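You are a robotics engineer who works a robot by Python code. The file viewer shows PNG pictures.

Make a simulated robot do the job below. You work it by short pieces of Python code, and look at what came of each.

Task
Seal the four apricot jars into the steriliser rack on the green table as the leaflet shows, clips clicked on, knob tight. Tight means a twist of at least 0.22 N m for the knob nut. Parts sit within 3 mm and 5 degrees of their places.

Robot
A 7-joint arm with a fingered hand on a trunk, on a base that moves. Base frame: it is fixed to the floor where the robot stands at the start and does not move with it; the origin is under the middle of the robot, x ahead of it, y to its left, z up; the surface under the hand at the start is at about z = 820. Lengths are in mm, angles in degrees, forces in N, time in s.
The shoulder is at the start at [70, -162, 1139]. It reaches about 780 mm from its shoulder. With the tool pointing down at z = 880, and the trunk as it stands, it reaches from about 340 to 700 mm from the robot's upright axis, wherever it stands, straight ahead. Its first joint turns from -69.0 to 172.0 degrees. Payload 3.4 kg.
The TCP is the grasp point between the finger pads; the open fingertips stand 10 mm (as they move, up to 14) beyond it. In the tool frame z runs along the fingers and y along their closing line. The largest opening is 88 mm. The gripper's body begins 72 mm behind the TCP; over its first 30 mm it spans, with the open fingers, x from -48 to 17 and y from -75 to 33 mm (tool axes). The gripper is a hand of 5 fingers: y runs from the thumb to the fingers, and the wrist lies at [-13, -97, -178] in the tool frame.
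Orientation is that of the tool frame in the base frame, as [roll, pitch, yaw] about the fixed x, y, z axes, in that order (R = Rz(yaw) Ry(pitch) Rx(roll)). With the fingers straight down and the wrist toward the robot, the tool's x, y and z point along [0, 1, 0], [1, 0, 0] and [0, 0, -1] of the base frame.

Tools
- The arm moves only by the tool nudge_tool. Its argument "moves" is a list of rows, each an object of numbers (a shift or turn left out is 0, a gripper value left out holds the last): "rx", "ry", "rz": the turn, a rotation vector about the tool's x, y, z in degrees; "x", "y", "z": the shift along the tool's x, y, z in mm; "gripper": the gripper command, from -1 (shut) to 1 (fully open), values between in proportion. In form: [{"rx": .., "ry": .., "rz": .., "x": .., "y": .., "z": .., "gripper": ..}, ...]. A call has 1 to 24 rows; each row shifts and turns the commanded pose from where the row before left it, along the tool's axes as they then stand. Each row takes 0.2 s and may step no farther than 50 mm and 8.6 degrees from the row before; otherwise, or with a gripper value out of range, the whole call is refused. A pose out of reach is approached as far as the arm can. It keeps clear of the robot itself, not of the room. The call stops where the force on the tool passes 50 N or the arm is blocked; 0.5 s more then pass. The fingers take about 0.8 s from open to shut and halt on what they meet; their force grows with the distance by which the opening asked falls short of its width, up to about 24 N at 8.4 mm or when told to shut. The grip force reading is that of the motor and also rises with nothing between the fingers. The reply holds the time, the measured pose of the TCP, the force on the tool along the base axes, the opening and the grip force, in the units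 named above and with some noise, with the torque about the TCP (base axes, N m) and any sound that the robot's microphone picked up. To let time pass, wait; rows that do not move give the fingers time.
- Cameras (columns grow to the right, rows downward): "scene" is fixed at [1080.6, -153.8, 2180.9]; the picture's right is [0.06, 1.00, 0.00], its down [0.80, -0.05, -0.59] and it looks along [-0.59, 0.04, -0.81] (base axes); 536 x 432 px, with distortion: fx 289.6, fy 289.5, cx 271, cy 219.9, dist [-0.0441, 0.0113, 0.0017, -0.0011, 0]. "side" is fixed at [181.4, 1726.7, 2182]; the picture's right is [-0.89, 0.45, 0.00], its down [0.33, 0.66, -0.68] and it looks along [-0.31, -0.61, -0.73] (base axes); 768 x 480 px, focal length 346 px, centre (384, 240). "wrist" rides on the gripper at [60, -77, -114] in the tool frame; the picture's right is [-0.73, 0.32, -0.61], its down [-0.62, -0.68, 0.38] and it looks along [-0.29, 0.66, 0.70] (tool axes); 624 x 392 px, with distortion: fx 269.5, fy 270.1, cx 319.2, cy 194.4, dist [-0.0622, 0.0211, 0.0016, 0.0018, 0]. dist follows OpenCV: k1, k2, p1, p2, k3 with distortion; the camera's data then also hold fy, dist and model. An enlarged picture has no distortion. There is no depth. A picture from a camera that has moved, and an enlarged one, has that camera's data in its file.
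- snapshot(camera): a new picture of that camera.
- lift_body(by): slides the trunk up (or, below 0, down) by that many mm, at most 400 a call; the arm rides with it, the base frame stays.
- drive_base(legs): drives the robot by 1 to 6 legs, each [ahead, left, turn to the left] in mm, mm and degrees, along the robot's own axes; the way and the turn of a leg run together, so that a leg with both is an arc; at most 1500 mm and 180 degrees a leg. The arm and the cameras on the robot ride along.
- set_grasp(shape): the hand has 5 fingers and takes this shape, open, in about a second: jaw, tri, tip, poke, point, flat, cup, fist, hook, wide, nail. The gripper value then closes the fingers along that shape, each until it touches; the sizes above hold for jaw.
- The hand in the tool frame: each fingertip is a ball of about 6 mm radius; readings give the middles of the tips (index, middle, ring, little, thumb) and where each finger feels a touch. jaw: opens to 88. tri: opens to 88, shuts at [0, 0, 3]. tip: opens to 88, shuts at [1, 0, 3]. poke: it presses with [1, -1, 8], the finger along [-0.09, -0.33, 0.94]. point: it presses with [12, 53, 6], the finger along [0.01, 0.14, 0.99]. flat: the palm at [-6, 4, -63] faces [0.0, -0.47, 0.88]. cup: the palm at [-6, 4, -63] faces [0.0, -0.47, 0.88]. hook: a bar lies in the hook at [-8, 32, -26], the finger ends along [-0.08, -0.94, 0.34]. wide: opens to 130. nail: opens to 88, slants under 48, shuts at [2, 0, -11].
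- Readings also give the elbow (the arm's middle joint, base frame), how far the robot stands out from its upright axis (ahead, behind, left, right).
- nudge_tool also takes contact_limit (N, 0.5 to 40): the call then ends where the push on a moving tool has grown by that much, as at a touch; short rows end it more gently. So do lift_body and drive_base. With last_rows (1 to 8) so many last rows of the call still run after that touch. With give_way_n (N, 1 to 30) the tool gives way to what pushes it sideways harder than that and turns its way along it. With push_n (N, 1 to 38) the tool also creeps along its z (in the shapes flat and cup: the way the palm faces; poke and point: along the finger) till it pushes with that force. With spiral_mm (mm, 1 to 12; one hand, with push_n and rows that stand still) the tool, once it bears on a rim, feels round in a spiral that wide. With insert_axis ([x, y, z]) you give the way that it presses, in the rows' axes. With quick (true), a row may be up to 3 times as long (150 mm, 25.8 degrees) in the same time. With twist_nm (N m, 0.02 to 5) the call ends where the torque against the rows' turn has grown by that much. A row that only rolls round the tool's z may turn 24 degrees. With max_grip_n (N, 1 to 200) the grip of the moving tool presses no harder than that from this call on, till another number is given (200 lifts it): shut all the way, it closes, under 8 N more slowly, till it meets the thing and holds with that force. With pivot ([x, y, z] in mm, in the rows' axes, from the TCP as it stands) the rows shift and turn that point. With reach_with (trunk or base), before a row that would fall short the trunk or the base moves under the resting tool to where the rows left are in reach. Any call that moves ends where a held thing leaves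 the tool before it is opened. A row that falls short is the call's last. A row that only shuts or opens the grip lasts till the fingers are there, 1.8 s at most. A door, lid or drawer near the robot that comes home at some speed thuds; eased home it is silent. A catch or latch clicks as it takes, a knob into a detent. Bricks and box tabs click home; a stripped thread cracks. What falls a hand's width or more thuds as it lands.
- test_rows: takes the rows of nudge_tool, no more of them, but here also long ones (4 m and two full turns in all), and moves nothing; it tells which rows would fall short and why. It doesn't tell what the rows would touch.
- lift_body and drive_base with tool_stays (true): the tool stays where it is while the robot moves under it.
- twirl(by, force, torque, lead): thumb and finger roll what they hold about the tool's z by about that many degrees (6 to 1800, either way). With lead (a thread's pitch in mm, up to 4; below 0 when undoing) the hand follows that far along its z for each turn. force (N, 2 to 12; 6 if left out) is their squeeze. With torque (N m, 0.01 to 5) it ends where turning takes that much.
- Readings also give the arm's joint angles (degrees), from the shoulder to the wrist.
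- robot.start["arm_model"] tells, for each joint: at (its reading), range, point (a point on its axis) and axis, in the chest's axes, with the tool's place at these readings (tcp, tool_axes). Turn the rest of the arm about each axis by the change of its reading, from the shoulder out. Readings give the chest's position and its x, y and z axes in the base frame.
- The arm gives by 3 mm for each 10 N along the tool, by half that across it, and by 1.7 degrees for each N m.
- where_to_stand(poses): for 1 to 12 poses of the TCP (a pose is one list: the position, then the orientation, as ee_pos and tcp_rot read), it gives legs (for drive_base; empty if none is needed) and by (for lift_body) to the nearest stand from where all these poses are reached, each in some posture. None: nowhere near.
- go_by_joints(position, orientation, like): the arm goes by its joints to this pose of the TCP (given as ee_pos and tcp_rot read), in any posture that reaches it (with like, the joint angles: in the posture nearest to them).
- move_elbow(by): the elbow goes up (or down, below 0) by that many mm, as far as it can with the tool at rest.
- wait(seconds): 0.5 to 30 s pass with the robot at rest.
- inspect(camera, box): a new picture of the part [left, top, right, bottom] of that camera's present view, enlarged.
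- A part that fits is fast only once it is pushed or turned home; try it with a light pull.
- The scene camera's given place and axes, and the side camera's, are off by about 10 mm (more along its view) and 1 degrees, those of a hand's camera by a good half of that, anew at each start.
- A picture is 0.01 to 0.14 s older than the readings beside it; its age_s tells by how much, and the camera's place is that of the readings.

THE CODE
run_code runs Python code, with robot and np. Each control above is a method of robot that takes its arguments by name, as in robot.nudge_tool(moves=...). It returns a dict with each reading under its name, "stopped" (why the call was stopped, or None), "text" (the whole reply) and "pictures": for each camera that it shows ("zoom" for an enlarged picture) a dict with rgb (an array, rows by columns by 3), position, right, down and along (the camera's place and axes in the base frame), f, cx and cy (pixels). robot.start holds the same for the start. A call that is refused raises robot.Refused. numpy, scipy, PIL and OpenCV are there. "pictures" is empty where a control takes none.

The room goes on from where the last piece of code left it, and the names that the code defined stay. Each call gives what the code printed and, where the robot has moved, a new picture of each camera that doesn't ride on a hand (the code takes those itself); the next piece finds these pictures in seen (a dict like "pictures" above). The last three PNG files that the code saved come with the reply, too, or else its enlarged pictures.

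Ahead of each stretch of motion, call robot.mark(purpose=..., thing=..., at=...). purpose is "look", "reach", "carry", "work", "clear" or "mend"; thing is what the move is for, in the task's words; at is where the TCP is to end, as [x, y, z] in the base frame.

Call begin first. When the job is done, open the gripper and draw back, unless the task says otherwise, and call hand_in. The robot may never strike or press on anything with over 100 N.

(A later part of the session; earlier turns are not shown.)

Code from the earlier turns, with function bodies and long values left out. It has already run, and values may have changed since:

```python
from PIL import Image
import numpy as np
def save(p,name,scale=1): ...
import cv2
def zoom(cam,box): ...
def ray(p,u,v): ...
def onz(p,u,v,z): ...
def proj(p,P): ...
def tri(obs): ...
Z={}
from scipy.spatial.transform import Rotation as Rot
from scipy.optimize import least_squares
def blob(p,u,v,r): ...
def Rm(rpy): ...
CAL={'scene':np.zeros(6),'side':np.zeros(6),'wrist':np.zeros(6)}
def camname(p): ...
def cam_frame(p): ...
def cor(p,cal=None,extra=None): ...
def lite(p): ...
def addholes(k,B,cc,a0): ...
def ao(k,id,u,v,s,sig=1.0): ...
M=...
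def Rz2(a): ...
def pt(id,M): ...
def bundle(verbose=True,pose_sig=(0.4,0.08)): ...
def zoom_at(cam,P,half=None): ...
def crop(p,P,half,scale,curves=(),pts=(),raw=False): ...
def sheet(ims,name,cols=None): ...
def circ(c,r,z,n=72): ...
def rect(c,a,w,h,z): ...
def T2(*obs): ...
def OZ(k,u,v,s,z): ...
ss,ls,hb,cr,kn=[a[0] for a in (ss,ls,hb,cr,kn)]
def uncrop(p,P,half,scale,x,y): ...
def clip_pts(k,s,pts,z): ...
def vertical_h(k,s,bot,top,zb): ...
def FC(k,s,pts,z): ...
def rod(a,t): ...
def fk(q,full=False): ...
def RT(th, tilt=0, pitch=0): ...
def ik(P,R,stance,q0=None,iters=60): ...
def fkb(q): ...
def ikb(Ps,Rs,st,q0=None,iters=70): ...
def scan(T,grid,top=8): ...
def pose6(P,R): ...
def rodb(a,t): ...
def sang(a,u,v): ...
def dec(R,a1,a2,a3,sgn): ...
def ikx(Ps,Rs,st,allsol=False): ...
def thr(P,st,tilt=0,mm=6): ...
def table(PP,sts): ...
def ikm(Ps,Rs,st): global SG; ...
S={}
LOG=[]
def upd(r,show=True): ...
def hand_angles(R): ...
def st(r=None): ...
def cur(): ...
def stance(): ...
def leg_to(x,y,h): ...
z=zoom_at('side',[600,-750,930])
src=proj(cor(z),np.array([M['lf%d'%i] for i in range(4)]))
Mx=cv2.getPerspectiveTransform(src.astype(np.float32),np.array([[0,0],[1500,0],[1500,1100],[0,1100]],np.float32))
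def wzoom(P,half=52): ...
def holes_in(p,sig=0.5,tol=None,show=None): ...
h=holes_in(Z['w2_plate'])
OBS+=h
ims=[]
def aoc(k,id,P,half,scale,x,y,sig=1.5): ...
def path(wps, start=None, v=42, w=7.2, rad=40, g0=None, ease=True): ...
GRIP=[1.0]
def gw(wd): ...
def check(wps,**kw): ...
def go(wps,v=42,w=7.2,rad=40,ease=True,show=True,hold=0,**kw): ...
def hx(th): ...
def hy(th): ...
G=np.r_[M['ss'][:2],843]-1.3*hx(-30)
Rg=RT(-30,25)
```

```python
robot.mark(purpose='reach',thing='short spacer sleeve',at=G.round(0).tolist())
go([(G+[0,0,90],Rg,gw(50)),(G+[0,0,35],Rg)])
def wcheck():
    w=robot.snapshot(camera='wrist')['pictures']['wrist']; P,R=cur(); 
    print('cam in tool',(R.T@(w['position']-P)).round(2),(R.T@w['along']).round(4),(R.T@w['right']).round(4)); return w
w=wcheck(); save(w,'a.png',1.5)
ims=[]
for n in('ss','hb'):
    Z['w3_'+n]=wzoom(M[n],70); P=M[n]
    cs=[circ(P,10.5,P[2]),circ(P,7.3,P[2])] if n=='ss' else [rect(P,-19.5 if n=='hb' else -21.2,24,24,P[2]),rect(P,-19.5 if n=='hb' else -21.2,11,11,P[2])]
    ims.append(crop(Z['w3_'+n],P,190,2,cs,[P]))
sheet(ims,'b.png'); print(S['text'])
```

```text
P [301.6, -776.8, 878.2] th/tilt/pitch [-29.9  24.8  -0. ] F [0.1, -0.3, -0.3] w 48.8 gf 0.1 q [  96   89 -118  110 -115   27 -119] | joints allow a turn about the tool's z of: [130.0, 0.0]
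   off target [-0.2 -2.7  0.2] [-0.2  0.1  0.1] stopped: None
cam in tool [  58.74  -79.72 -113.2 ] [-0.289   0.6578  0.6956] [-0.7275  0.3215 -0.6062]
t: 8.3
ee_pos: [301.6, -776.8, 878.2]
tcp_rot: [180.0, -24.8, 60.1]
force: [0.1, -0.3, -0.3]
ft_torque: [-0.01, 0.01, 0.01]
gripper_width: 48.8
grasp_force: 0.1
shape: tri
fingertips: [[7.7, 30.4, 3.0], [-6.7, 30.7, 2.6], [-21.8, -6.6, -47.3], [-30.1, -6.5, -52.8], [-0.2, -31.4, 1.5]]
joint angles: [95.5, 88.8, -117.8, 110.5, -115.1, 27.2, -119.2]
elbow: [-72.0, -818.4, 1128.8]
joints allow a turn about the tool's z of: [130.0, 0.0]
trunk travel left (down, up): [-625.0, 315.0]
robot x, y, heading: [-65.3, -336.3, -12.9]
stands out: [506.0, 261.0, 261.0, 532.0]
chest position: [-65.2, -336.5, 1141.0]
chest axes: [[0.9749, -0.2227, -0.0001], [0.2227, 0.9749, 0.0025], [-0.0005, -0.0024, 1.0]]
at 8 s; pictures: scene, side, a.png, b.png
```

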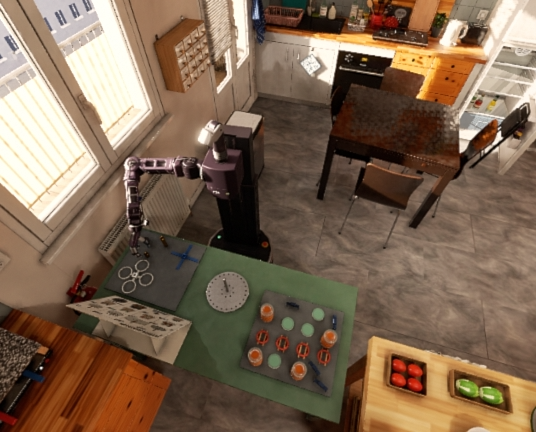

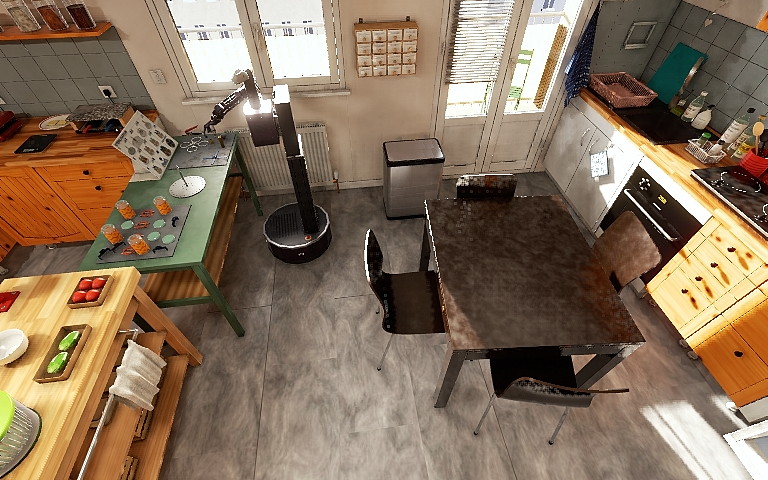

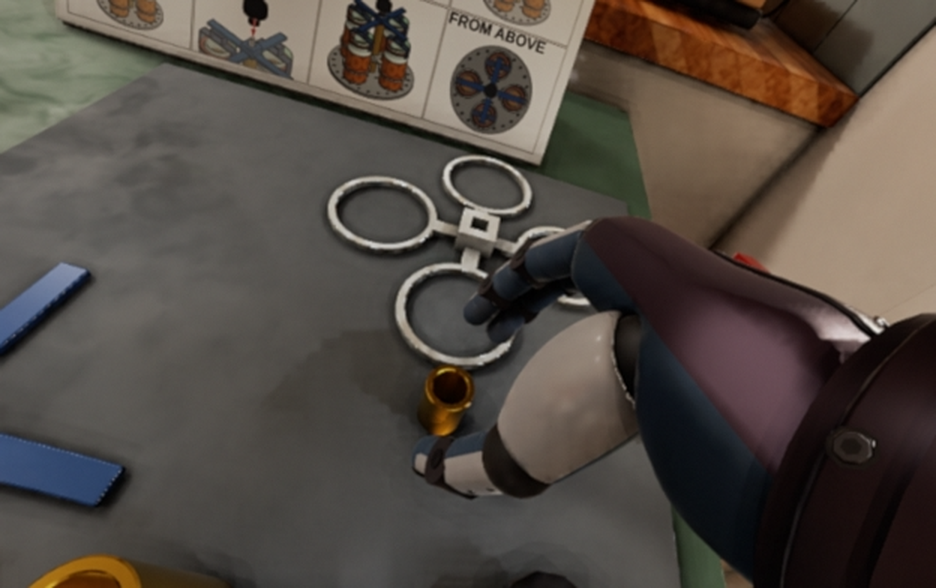

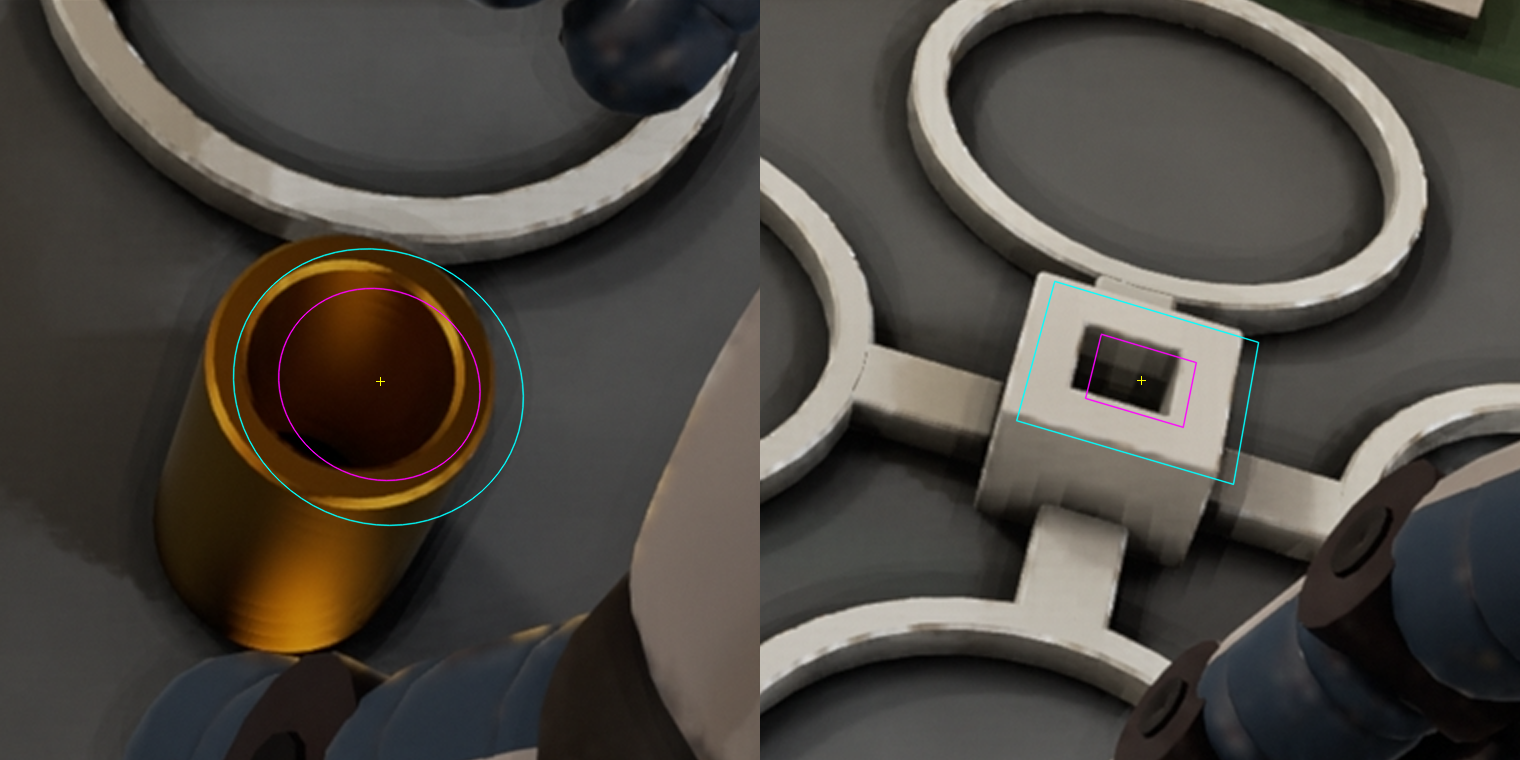

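```python
aoc('w3_ss',('P','ss'),M['ss'],190,2,351,365,2); aoc('w3_hb',('P','hb'),M['hb'],190,2,1126-760,369,1.5)
ims=[]
for n in('lf3','lf2'):
    Z['w3_'+n]=wzoom(M[n]); ims.append(crop(Z['w3_'+n],M[n],120,2.5,pts=[M[n]]))
Z['w3_L']=wzoom(pt(('L',1,1),M)); ims.append(crop(Z['w3_L'],pt(('L',1,1),M),120,2.5,pts=[pt(('L',1,1),M)]))
sheet(ims,'a.png')
def tips_world(): P,R=cur(); return P+np.array(S['fingertips'])@R.T
def ballc(p,P,r=6):
    d=np.array(P)-cor(p)['position']; d/=np.linalg.norm(d); a=np.cross(d,[.1,.2,1]); a/=np.linalg.norm(a); b=np.cross(d,a); t=np.linspace(0,2*np.pi,40)[:,None]; return P+r*(np.cos(t)*a+np.sin(t)*b)
def showtips(P=None,half=105,extra=()):
    P=cur()[0] if P is None else P; T=tips_world()[[0,1,4]]; ims=[]
    z=wzoom(P,half); ims.append(crop(z,P,196,2,[ballc(z,t) for t in T]+list(extra)))
    for c in('scene','side'):
        z=zoom_at(c,P); ims.append(crop(z,P,65,6,[ballc(z,t) for t in T]+list(extra)))
    return ims
sheet(showtips(half=130),'b.png')
```

```text
at 8 s; pictures: a.png
```

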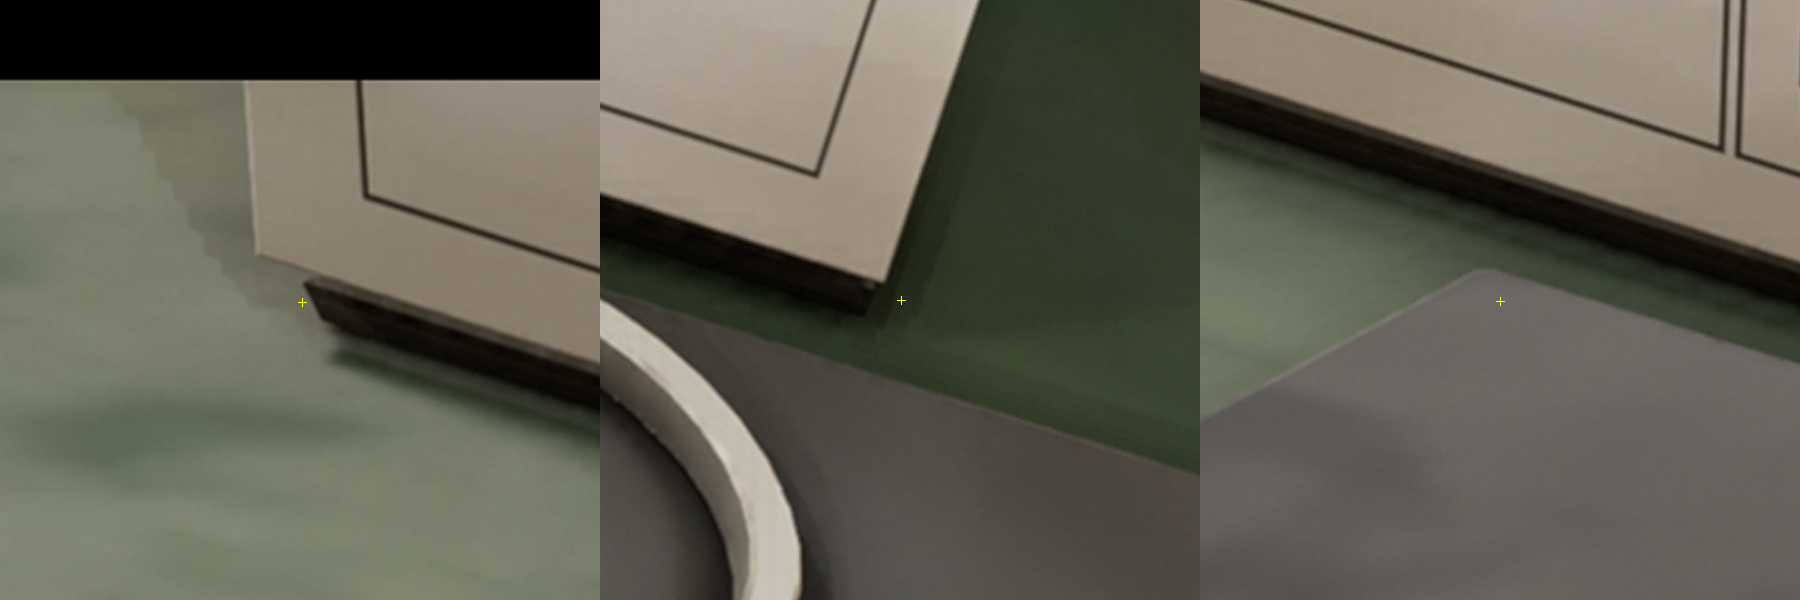

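View /workdir/runs/start0/b.png

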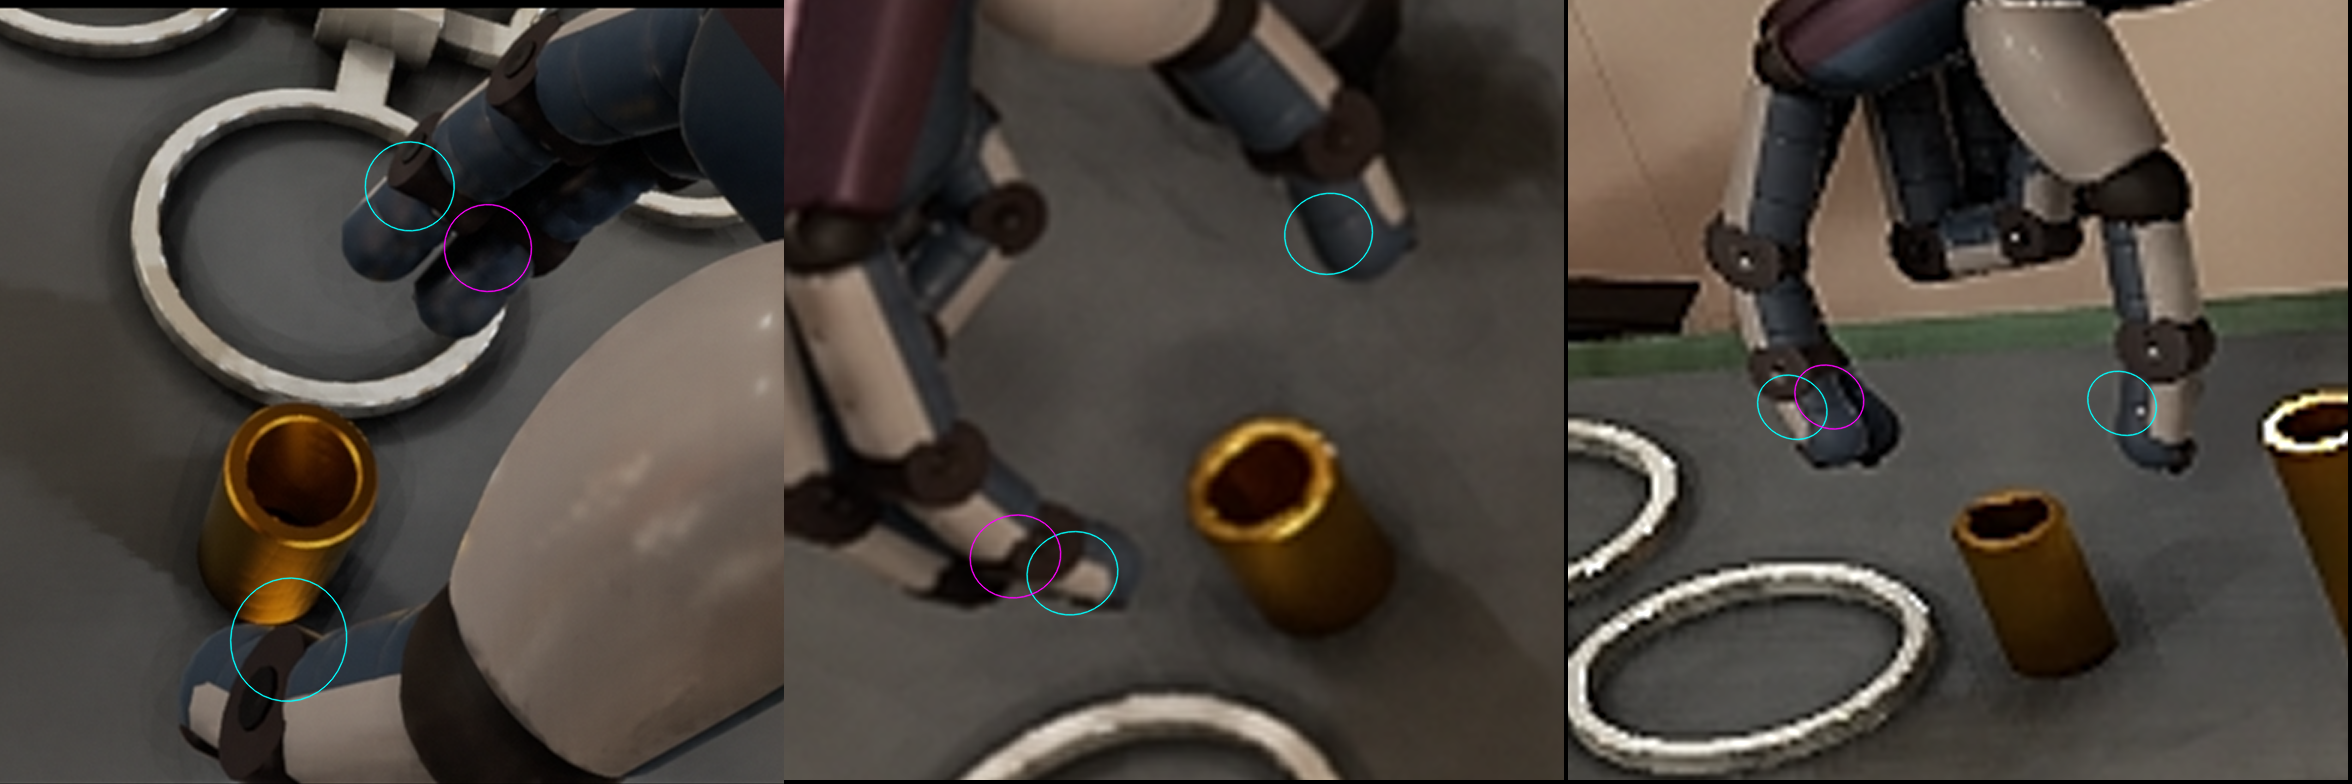

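```python
P=cur()[0]; T=tips_world()
Z['w3_t']=wzoom(P,130); Z['sc3_t']=zoom_at('scene',P); Z['sd3_t']=zoom_at('side',P)
F=lambda i:('F',tuple(T[i]))
aoc('w3_t',F(0),P,196,2,385,241,2.5); aoc('w3_t',F(1),P,196,2,457,296,2.5); aoc('w3_t',F(4),P,196,2,238,683,4)
aoc('sc3_t',F(4),P,65,6,1362-784,240,1); aoc('sc3_t',F(0),P,65,6,1098-784,567,1.2)
aoc('sd3_t',F(0),P,65,6,1836-1568,435,1); aoc('sd3_t',F(4),P,65,6,2155-1568,439,1)
OBS[:]=[o for o in OBS if not(o[1] in(('P','lf3'),('P','lf2')) and camname(o[0])=='wrist')]
# printed frame corners of the leaflet, in wrist views 2 and 3
Mold={k:v.copy() for k,v in M.items()}
def uncrop_at(p,uv,half,scale,x,y):
    x0,y0=int(round(uv[0]-half)),int(round(uv[1]-half)); return (x-(scale-1)/2)/scale+x0,(y-(scale-1)/2)/scale+y0
o3=uncrop(Z['w3_lf3'],M['lf3'],120,2.5,366,196); o2=uncrop(Z['w3_lf2'],M['lf2'],120,2.5,218,176)
old=[o for o in LOG]  # keep
aoc('w3_L',('L',1,1),pt(('L',1,1),M),120,2.5,1482-1200,267,5)
ims=[]
for n,o in(('lf3',o3),('lf2',o2)):
    M['fr'+n[-1]]=onz(cor(Z['w3_'+n]),*o,M[n][2]+8); OBS.append((lite(Z['w3_'+n]),('P','fr'+n[-1]),*o,1))
    ims.append(crop(Z['w2_'+n],M[n],120,2.5))
Z['sd_lf']=zoom_at('side',[600,-750,900])
for n in('fr3','fr2'): ims.append(crop(Z['sd_lf'],M[n],25,12))
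sheet(ims,'a.png',2)
```

```text
at 8 s; pictures: a.png
```

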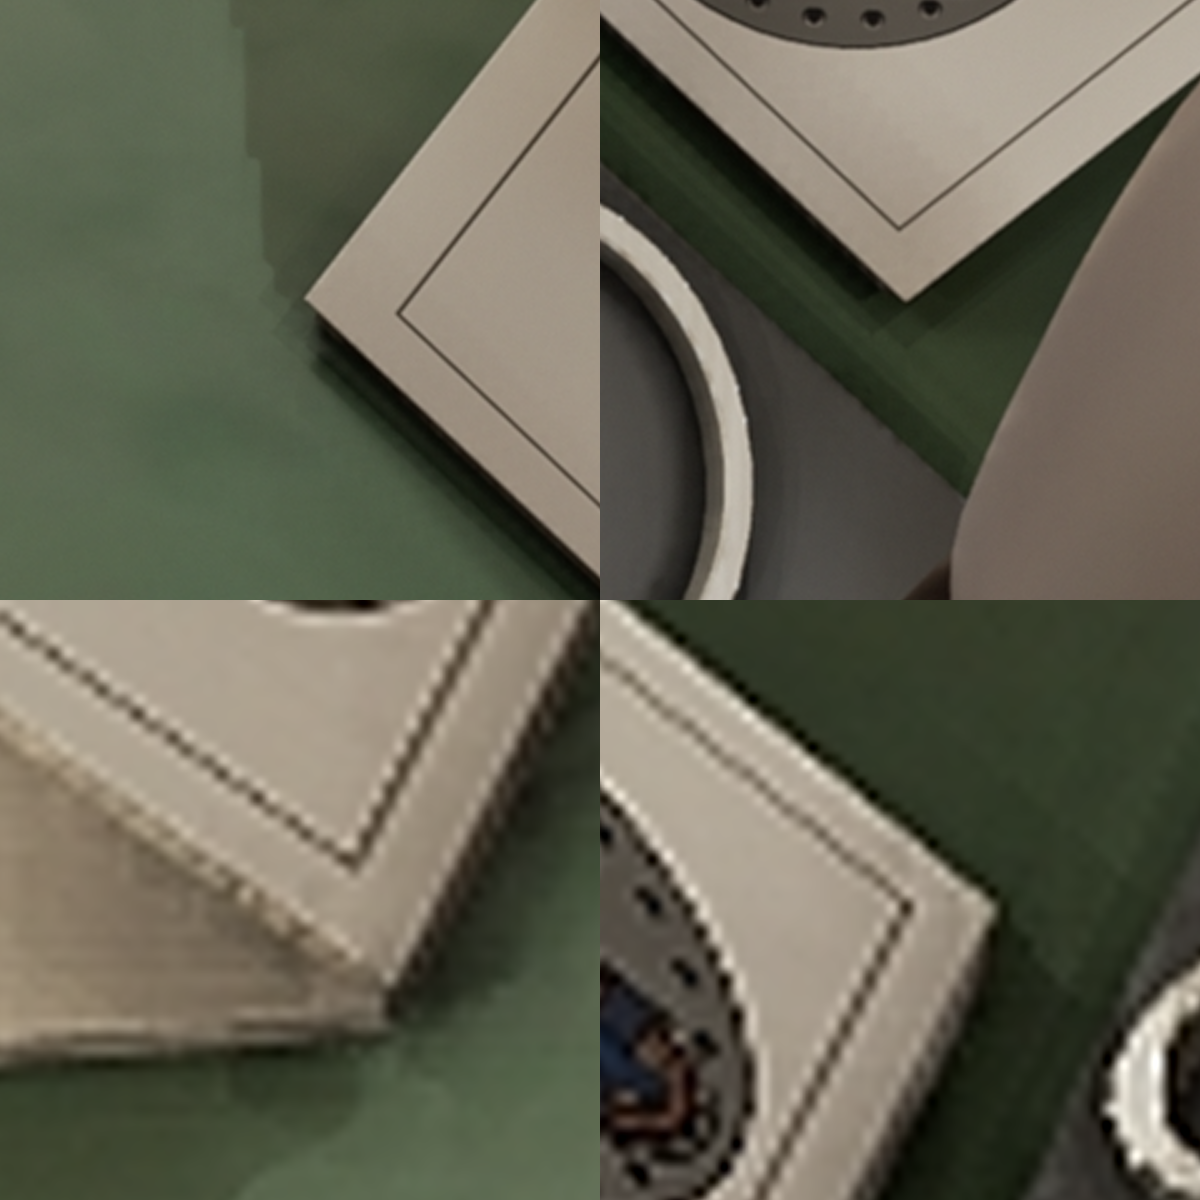

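```python
aoc('w2_lf3',('P','fr3'),M['lf3'],120,2.5,398,313,1); aoc('w2_lf2',('P','fr2'),M['lf2'],120,2.5,299,229,1)
aoc('sd_lf',('P','fr3'),M['fr3'],25,12,354,266,.5); aoc('sd_lf',('P','fr2'),M['fr2'],25,12,311,306,.5)
bundle(pose_sig=(0.7,0.1))
sheet([cv2.resize(i,(640,640)) for i in showtips(half=130,extra=[circ(M['ss'],10.5,M['ss'][2])])],'a.png')
```

```text
scene 32 rms 0.17 []
side 33 rms 0.1 []
wrist 22 rms 0.06 []
scene 4 rms 0.42 []
side 3 rms 0.38 []
wrist 1 rms 0.74 []
wrist 1 rms 0.75 []
scene 4 rms 0.41 []
wrist 1 rms 1.09 []
side 4 rms 0.61 []
scene 4 rms 0.82 []
wrist 11 rms 0.09 []
scene 4 rms 0.16 []
side 4 rms 0.17 []
wrist 1 rms 0.16 []
wrist 1 rms 0.08 []
wrist 1 rms 0.16 []
wrist 1 rms 0.2 []
wrist 1 rms 0.48 []
wrist 3 rms 3.65 []
scene 2 rms 0.83 []
side 2 rms 0.72 []
wrist 1 rms 3.73 []
wrist 1 rms 0.11 []
wrist 1 rms 0.06 []
wrist 1 rms 0.26 []
wrist 1 rms 0.27 []
side 2 rms 0.15 []
scene [  1.49  -7.32 -20.16  -0.22  -0.43  -1.43] [2.83 2.81 2.89 0.1  0.1  0.09]
side [-0.28  0.05 -2.13 -0.28 -0.25  0.  ] [4.09 2.96 4.73 0.05 0.08 0.08]
wrist [ 4.95 -6.33 -4.67 -0.19 -0.08  0.11] [0.72 0.92 1.07 0.1  0.1  0.09]
plate [ 517.26 -335.11  830.5   -15.96   91.97   29.98] [0.9  0.87 0.8  0.09 0.16 0.07]
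R [753.97 -19.76 -19.12 184.05 199.14] [1.57 1.47 0.12 0.47 0.52]
L [ 370.92 -711.01  -19.16  183.97  198.65] [0.71 0.8  0.14 0.54 0.7 ]
zt [829.09] [0.93]
tip [ 517.23 -334.99  981.84] [0.94 0.92 1.22]
lf0 [ 805.76 -545.76 1085.49] [1.4  1.92 1.71]
lf1 [ 664.39 -941.67 1085.97] [1.32 2.19 1.87]
lf2 [ 523.78 -890.07  827.29] [1.36 2.47 2.27]
lf3 [ 664.01 -495.27  824.78] [1.53 2.23 2.34]
ss [ 306.61 -774.04  859.6 ] [0.47 0.55 0.81]
hb [ 421.91 -812.07  845.58] [0.56 0.62 0.79]
cr [ 316.79 -574.86  843.85] [0.57 0.64 0.91]
ls [ 244.22 -685.89  911.09] [0.64 0.78 0.96]
fr3 [ 663.16 -504.85  834.19] [0.97 0.9  0.91]
fr2 [ 529.85 -884.16  833.5 ] [0.83 0.84 0.91]
[[-0.19 -0.32  0.75 -0.03  0.01 -0.02]
 [-0.07 -0.45  0.1   0.04 -0.05 -0.03]
 [ 0.85  0.73 -0.18  0.    0.02  0.04]]
at 8 s; pictures: a.png
```

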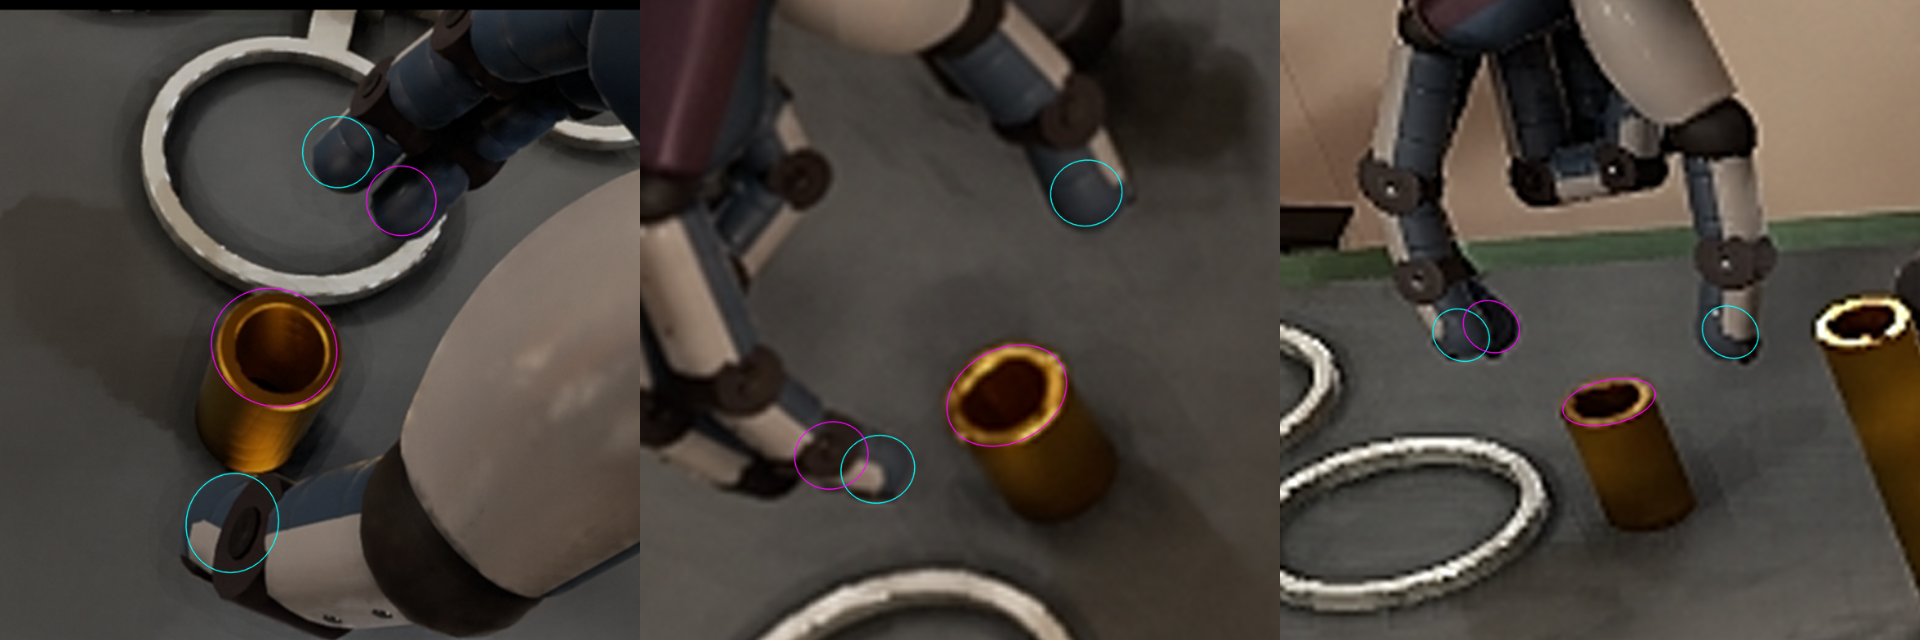

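```python
mP=np.array([60,-77,-114.]); _a=np.array([-0.2893,0.6577,0.6955]); _r=np.array([-0.7265,0.3222,-0.6069]); _a/=np.linalg.norm(_a); _r-=_a*(_r@_a); _r/=np.linalg.norm(_r); mA=np.c_[_r,np.cross(_a,_r),_a]
def tool_of(w,extra=None):
    A=cam_frame(w); pos=np.array(w['position'])
    if extra is not None: pos=pos+extra[:3]; A=Rot.from_rotvec(extra[3:],degrees=True).as_matrix()@A
    R=A@mA.T; return pos-R@mP,R
WREF=[lite(Z['w3_t'])]
tl=np.array(S['fingertips'])
for i,o in enumerate(OBS):
    if o[1][0]=='F':
        k=int(np.argmin(np.linalg.norm(T-np.array(o[1][1]),axis=1))); OBS[i]=(o[0],('T',tuple(tl[k]),0),*o[2:])
EX={}
def bundle(verbose=True,pose_sig=(0.7,0.1),keys_show=None):
    keys=list(M); cams=list(CAL); poses=[]
    for o in OBS:
        if camname(o[0])=='wrist' and not any(np.linalg.norm(np.array(q)-o[0]['position'])<.01 for q in poses): poses.append(tuple(o[0]['position']))
    def pid(p): return int(np.argmin([np.linalg.norm(np.array(q)-p['position']) for q in poses]))
    groups={}
    for o in OBS: groups.setdefault((tuple(o[0]['position']),o[0]['f'],o[0]['cx'],o[0]['cy']),[]).append(o)
    gp=[(g,pid(g[0][0]) if camname(g[0][0])=='wrist' else None,np.array([o[2:4] for o in g]),np.array([o[4] for o in g])[:,None]) for g in groups.values()]
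    wi=[pid(w) for w in WREF]
    x0=np.concatenate([CAL[c] for c in cams]+[M[k] for k in keys]+[EX.get(p,np.zeros(6)) for p in poses])
    def unpack(x):
        cal={c:x[6*i:6*i+6] for i,c in enumerate(cams)}; m={}; j=18
        for k in keys: m[k]=x[j:j+len(M[k])]; j+=len(M[k])
        return cal,m,x[j:].reshape(-1,6)
    def res(x,show=False):
        cal,m,ex=unpack(x); out=[]; tp=[tool_of(w,ex[i]) for w,i in zip(WREF,wi)]
        for g,k,uv,sg in gp:
            p=g[0][0]; q=cor(p,cal,None if k is None else ex[k])
            e=proj(q,np.array([tp[o[1][2]][0]+tp[o[1][2]][1]@o[1][1] if o[1][0]=='T' else pt(o[1],m) for o in g]))-uv
            bad=[(o[1],ee.round(1).tolist()) for o,ee in zip(g,e) if np.abs(ee).max()>2*o[4]] if show else 0
            if bad: print(camname(p),len(g),'rms',np.sqrt((e**2).mean()).round(2),bad)
            out.append((e/sg).ravel())
        for c in cams:
            s=np.array([8,8,15,.7,.7,.7])*(0.6 if c=='wrist' else 1); out.append(cal[c]/s)
        out.append((m['tip'][:2]-m['plate'][:2])/0.3); out.append((ex/np.repeat(pose_sig,3)).ravel())
        return np.concatenate(out)
    s=least_squares(res,x0,loss='soft_l1',f_scale=2,x_scale='jac')
    cal,m,ex=unpack(s.x); CAL.update(cal); M.update(m); EX.update({p:e for p,e in zip(poses,ex)})
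    if verbose:
        res(s.x,True); sd=np.sqrt(np.diag(np.linalg.pinv(s.jac.T@s.jac))); c2,m2,_=unpack(sd)
        for c in cams: print(c,CAL[c].round(2),c2[c].round(2))
        for k in keys_show or keys: print(k,M[k].round(2),m2[k].round(2))
        print(ex.round(2))
bundle(keys_show=['plate','zt','tip','ss','hb','cr','ls'])
def wsnap(): return robot.snapshot(camera='wrist')['pictures']['wrist']
def truepose():
    w=wsnap(); return tool_of(w,EX.get(tuple(w['position'])))
Pt,Rt=truepose(); print(Pt.round(2),hand_angles(Rt),cur()[0])
```

```text
scene [  1.14  -8.1  -16.68  -0.22  -0.4   -1.4 ] [2.74 2.86 2.59 0.1  0.1  0.08]
side [-0.11  0.47 -0.07 -0.29 -0.22  0.03] [3.91 2.9  4.28 0.05 0.08 0.08]
wrist [ 3.44 -4.26 -5.3  -0.23 -0.08  0.15] [0.5  0.53 1.03 0.09 0.1  0.09]
plate [ 514.83 -334.47  829.17  -16.     91.9    29.96] [0.82 0.8  0.92 0.09 0.15 0.07]
zt [827.73] [1.04]
tip [ 514.8  -334.35  980.41] [0.86 0.85 1.26]
ss [ 304.02 -772.87  858.22] [0.78 0.86 0.94]
hb [ 419.19 -810.98  844.15] [0.81 0.9  0.95]
cr [ 314.32 -573.92  842.45] [0.72 0.76 1.03]
ls [ 241.74 -684.79  909.65] [0.86 0.96 1.06]
[[-0.12  0.    0.54 -0.01 -0.   -0.  ]
 [ 0.05 -0.11  0.05 -0.02 -0.01 -0.03]
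 [-0.08 -0.25 -0.21  0.05 -0.03 -0.02]
 [ 0.18  0.35 -0.42 -0.01  0.04  0.02]]
[ 298.99 -775.72  876.49] [-29.9  24.8   0. ] [ 301.6 -776.8  878.2]
at 8 s; pictures: none, as the robot has not moved
```

```python
CUR=[None]
def upd(r,show=True):
    for k in r:
        if k not in('pictures','text'): S[k]=r[k]
    S['text']=r['text']; LOG.append(r['text']); S['w']=wsnap(); CUR[0]=tool_of(S['w'])
    if show: st(r)
    return r
def cur(): return CUR[0][0].copy(),CUR[0][1].copy()
def st(r=None):
    r=r or S
    known=('t:','ee_pos','tcp_rot','force:','ft_torque','gripper_width','grasp_force','shape','fingertips','joint angles','elbow','trunk travel','robot x','stands out','chest','joints allow')
    ex=[l for l in r['text'].split('\n') if not l.startswith(known)]
    print('P',cur()[0].round(1),'(ee',(np.array(r['ee_pos'])-cur()[0]).round(1),') ang',hand_angles(cur()[1]),'F',r['force'],'w',r['gripper_width'],'gf',r['grasp_force'],'q',np.round(r['joint angles']).astype(int),'|',' | '.join(ex))
def go(wps,v=42,w=7.2,rad=40,ease=True,show=True,hold=0,**kw):
    rows,poses,g=path(wps,v=v,w=w,rad=rad,ease=ease); rows+=[{'x':0}]*hold
    for i in range(0,len(rows),24):
        r=upd(robot.nudge_tool(moves=rows[i:i+24],**kw),False)
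        if r['stopped']: break
    GRIP[0]=g
    if show or r['stopped']:
        st(r); print('   off target',(cur()[0]-poses[-1][0]).round(1),Rot.from_matrix(cur()[1]@poses[-1][1].T).as_rotvec(degrees=True).round(1),'stopped:',r['stopped'])
    return r
def grip(g,n=None,**kw):
    if n: kw['max_grip_n']=n
    r=upd(robot.nudge_tool(moves=[{'gripper':float(g)}],**kw)); GRIP[0]=g; print('   tips',[S['fingertips'][i] for i in(0,1,4)]); return r
CUR[0]=truepose()
G=np.r_[M['ss'][:2],849.5]-1.3*hx(-30)
robot.mark(purpose='reach',thing='short spacer sleeve',at=G.round(0).tolist())
go([(G+[0,0,15],Rg),(G,Rg)],v=15,rad=6)
ims=[cv2.resize(i,(480,480)) for i in showtips(half=100,extra=[circ(M['ss'],10.5,M['ss'][2])])]
grip(-1,12)
ims+=[cv2.resize(i,(480,480)) for i in showtips(half=100,extra=[circ(M['ss'],10.5,M['ss'][2])])]
sheet(ims,'a.png',3)
```

```text
P [ 304.3 -770.2  851.8] (ee [ 1.5 -0.2  0.7] ) ang [-29.9  25.1  -0.2] F [0.4, -0.2, -0.5] w 49.1 gf 0.1 q [  91   86 -119  109 -124   22 -110] | 
   off target [1.  3.8 2.3] [-0.  -0.3  0.1] stopped: None
P [ 304.4 -770.4  851.9] (ee [ 1.4 -0.2  0.7] ) ang [-30.   25.1  -0.2] F [-0.2, -0.1, -0.6] w 13.2 gf 8.6 q [  91   86 -119  109 -124   22 -110] | mean force: [0.29, -0.19, 0.28] | touch: [[4.1, 5.5, 1.9], [-6.2, 9.2, 3.4], -, -, [0.0, -10.2, 1.9]]
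   tips [[6.8, 8.8, 3.0], [-6.8, 12.2, 3.6], [-0.7, -14.7, 1.5]]
at 12 s; pictures: scene, side, a.png
```

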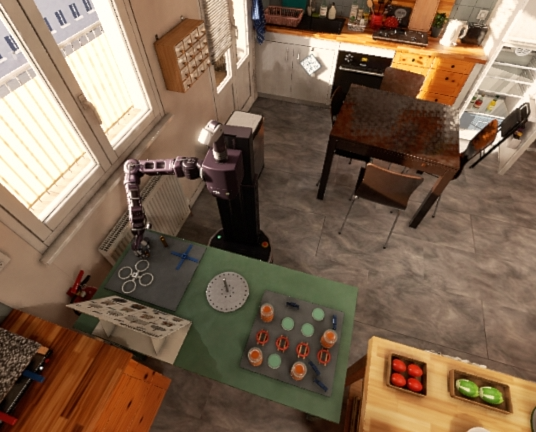

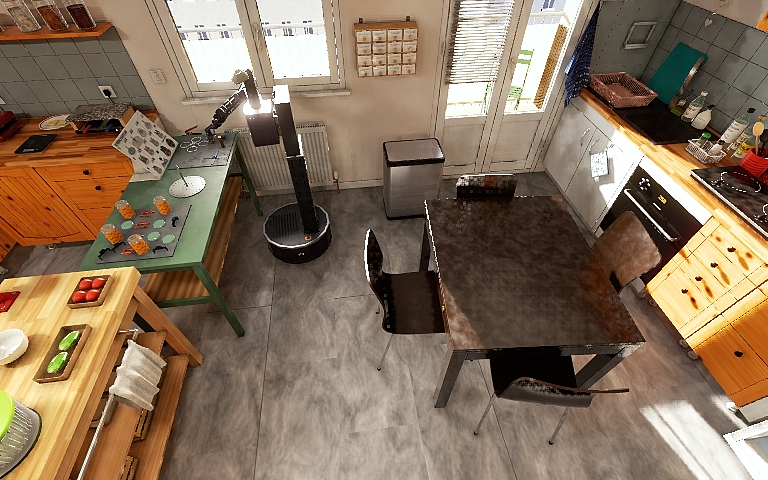

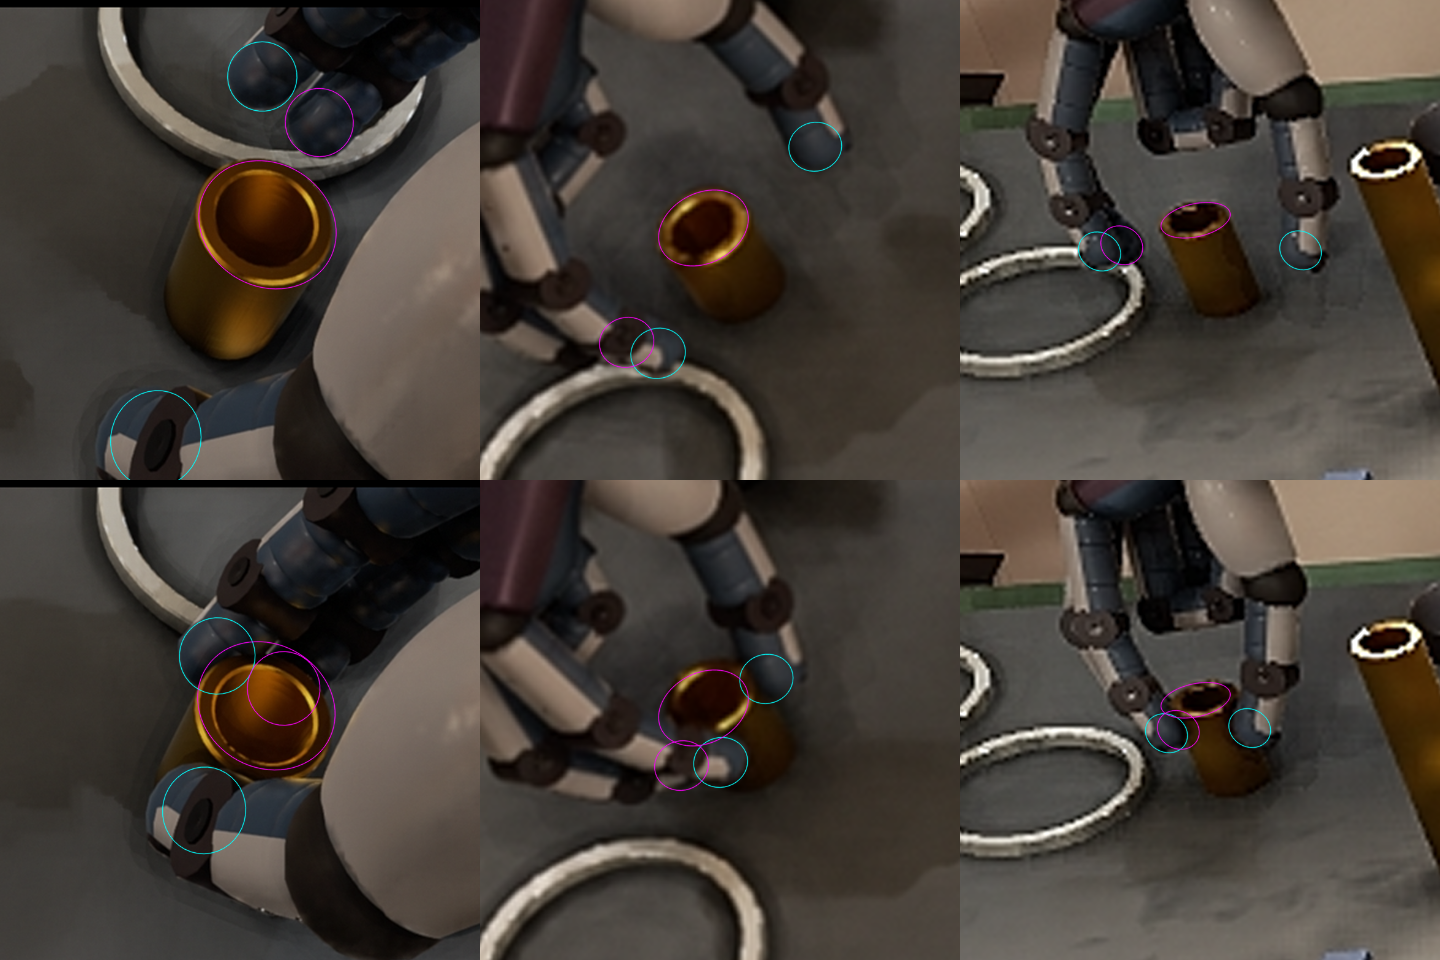

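```python
P0,R0=cur(); post=M['plate'][:2].copy(); tz=M['tip'][2]
Rp=RT(-5,25); H=np.r_[post,tz+24+10]+2*hx(-5)
robot.mark(purpose='carry',thing='short spacer sleeve',at=[*post.round(0),855])
wps=[(P0+[0,0,60],R0),((P0+H)/2*[1,1,0]+[0,0,1020],RT(-17,25)),(H+[0,0,25],Rp),(H,Rp)]
check(wps)
go(wps,rad=[40,150,20],hold=1)
print(S['text'])
def views(P,half=70,hs=40,cs=(),size=640,names=('wrist','scene','side')):
    V=[wzoom(P,half) if c=='wrist' else zoom_at(c,P) for c in names]
    return V
def show(V,P,cs=(),hs=40,size=640,name='a.png',pts=(),hw=195):
    ims=[crop(z,P,hw if camname(z)=='wrist' else hs,size/2/(hw if camname(z)=='wrist' else hs),cs(z) if callable(cs) else cs,pts) for z in V]
    if name: sheet(ims,name,3)
    return ims
def postc():
    x,y=M['plate'][:2]; z=M['tip'][2]
    return [circ([x,y],4,z),rect([x,y],PYAW,10,10,z-14)]
PYAW=6.5
Pm=np.r_[post,tz+10]
V=views(Pm,70); show(V,Pm,postc())
```

```text
16 rows; my margins [34. 30. 27. 24. 23. 22. 22. 24. 26. 30. 34. 34. 37. 37. 35. 35.]
every row is in reach
fingertips at the last pose, as now bent (base frame): [[526.0, -328.0, 1015.0], [529.0, -340.0, 1008.0], [507.0, -373.0, 1049.0], [505.0, -383.0, 1050.0], [502.0, -332.0, 1013.0]]
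P [ 516.2 -333.6 1013.7] (ee [ 0.8 -0.4  1. ] ) ang [-5.2 24.9  0.1] F [0.3, 0.1, -0.4] w 12.3 gf 12.6 q [ 103   13 -101   86 -108   49  -94] | touch: [[4.8, 5.0, 1.4], [-7.3, 8.5, 2.2], -, -, [-1.4, -10.3, 2.7]]
   off target [ 1.2 -1.1 -0.7] [-0.1  0.1 -0.2] stopped: None
t: 16.6
ee_pos: [517.0, -334.0, 1014.7]
tcp_rot: [-179.9, -25.0, 84.8]
force: [0.3, 0.1, -0.4]
ft_torque: [-0.02, -0.02, 0.01]
gripper_width: 12.3
grasp_force: 12.6
shape: tri
fingertips: [[8.1, 8.4, 2.3], [-8.1, 12.3, 4.0], [-20.7, -3.1, -54.5], [-31.4, -4.6, -59.8], [-0.3, -14.8, 1.5]]
touch: [[4.8, 5.0, 1.4], [-7.3, 8.5, 2.2], -, -, [-1.4, -10.3, 2.7]]
joint angles: [102.6, 13.0, -101.4, 86.1, -108.1, 48.7, -94.5]
elbow: [250.7, -611.7, 1199.4]
joints allow a turn about the tool's z of: [70.0, -40.0]
trunk travel left (down, up): [-625.0, 315.0]
robot x, y, heading: [-65.3, -336.3, -12.9]
stands out: [616.0, 261.0, 261.0, 269.0]
chest position: [-63.9, -336.9, 1138.3]
chest axes: [[0.9749, -0.2226, -0.0012], [0.2226, 0.9749, 0.0009], [0.0009, -0.0011, 1.0]]
at 17 s; pictures: scene, side, a.png
```

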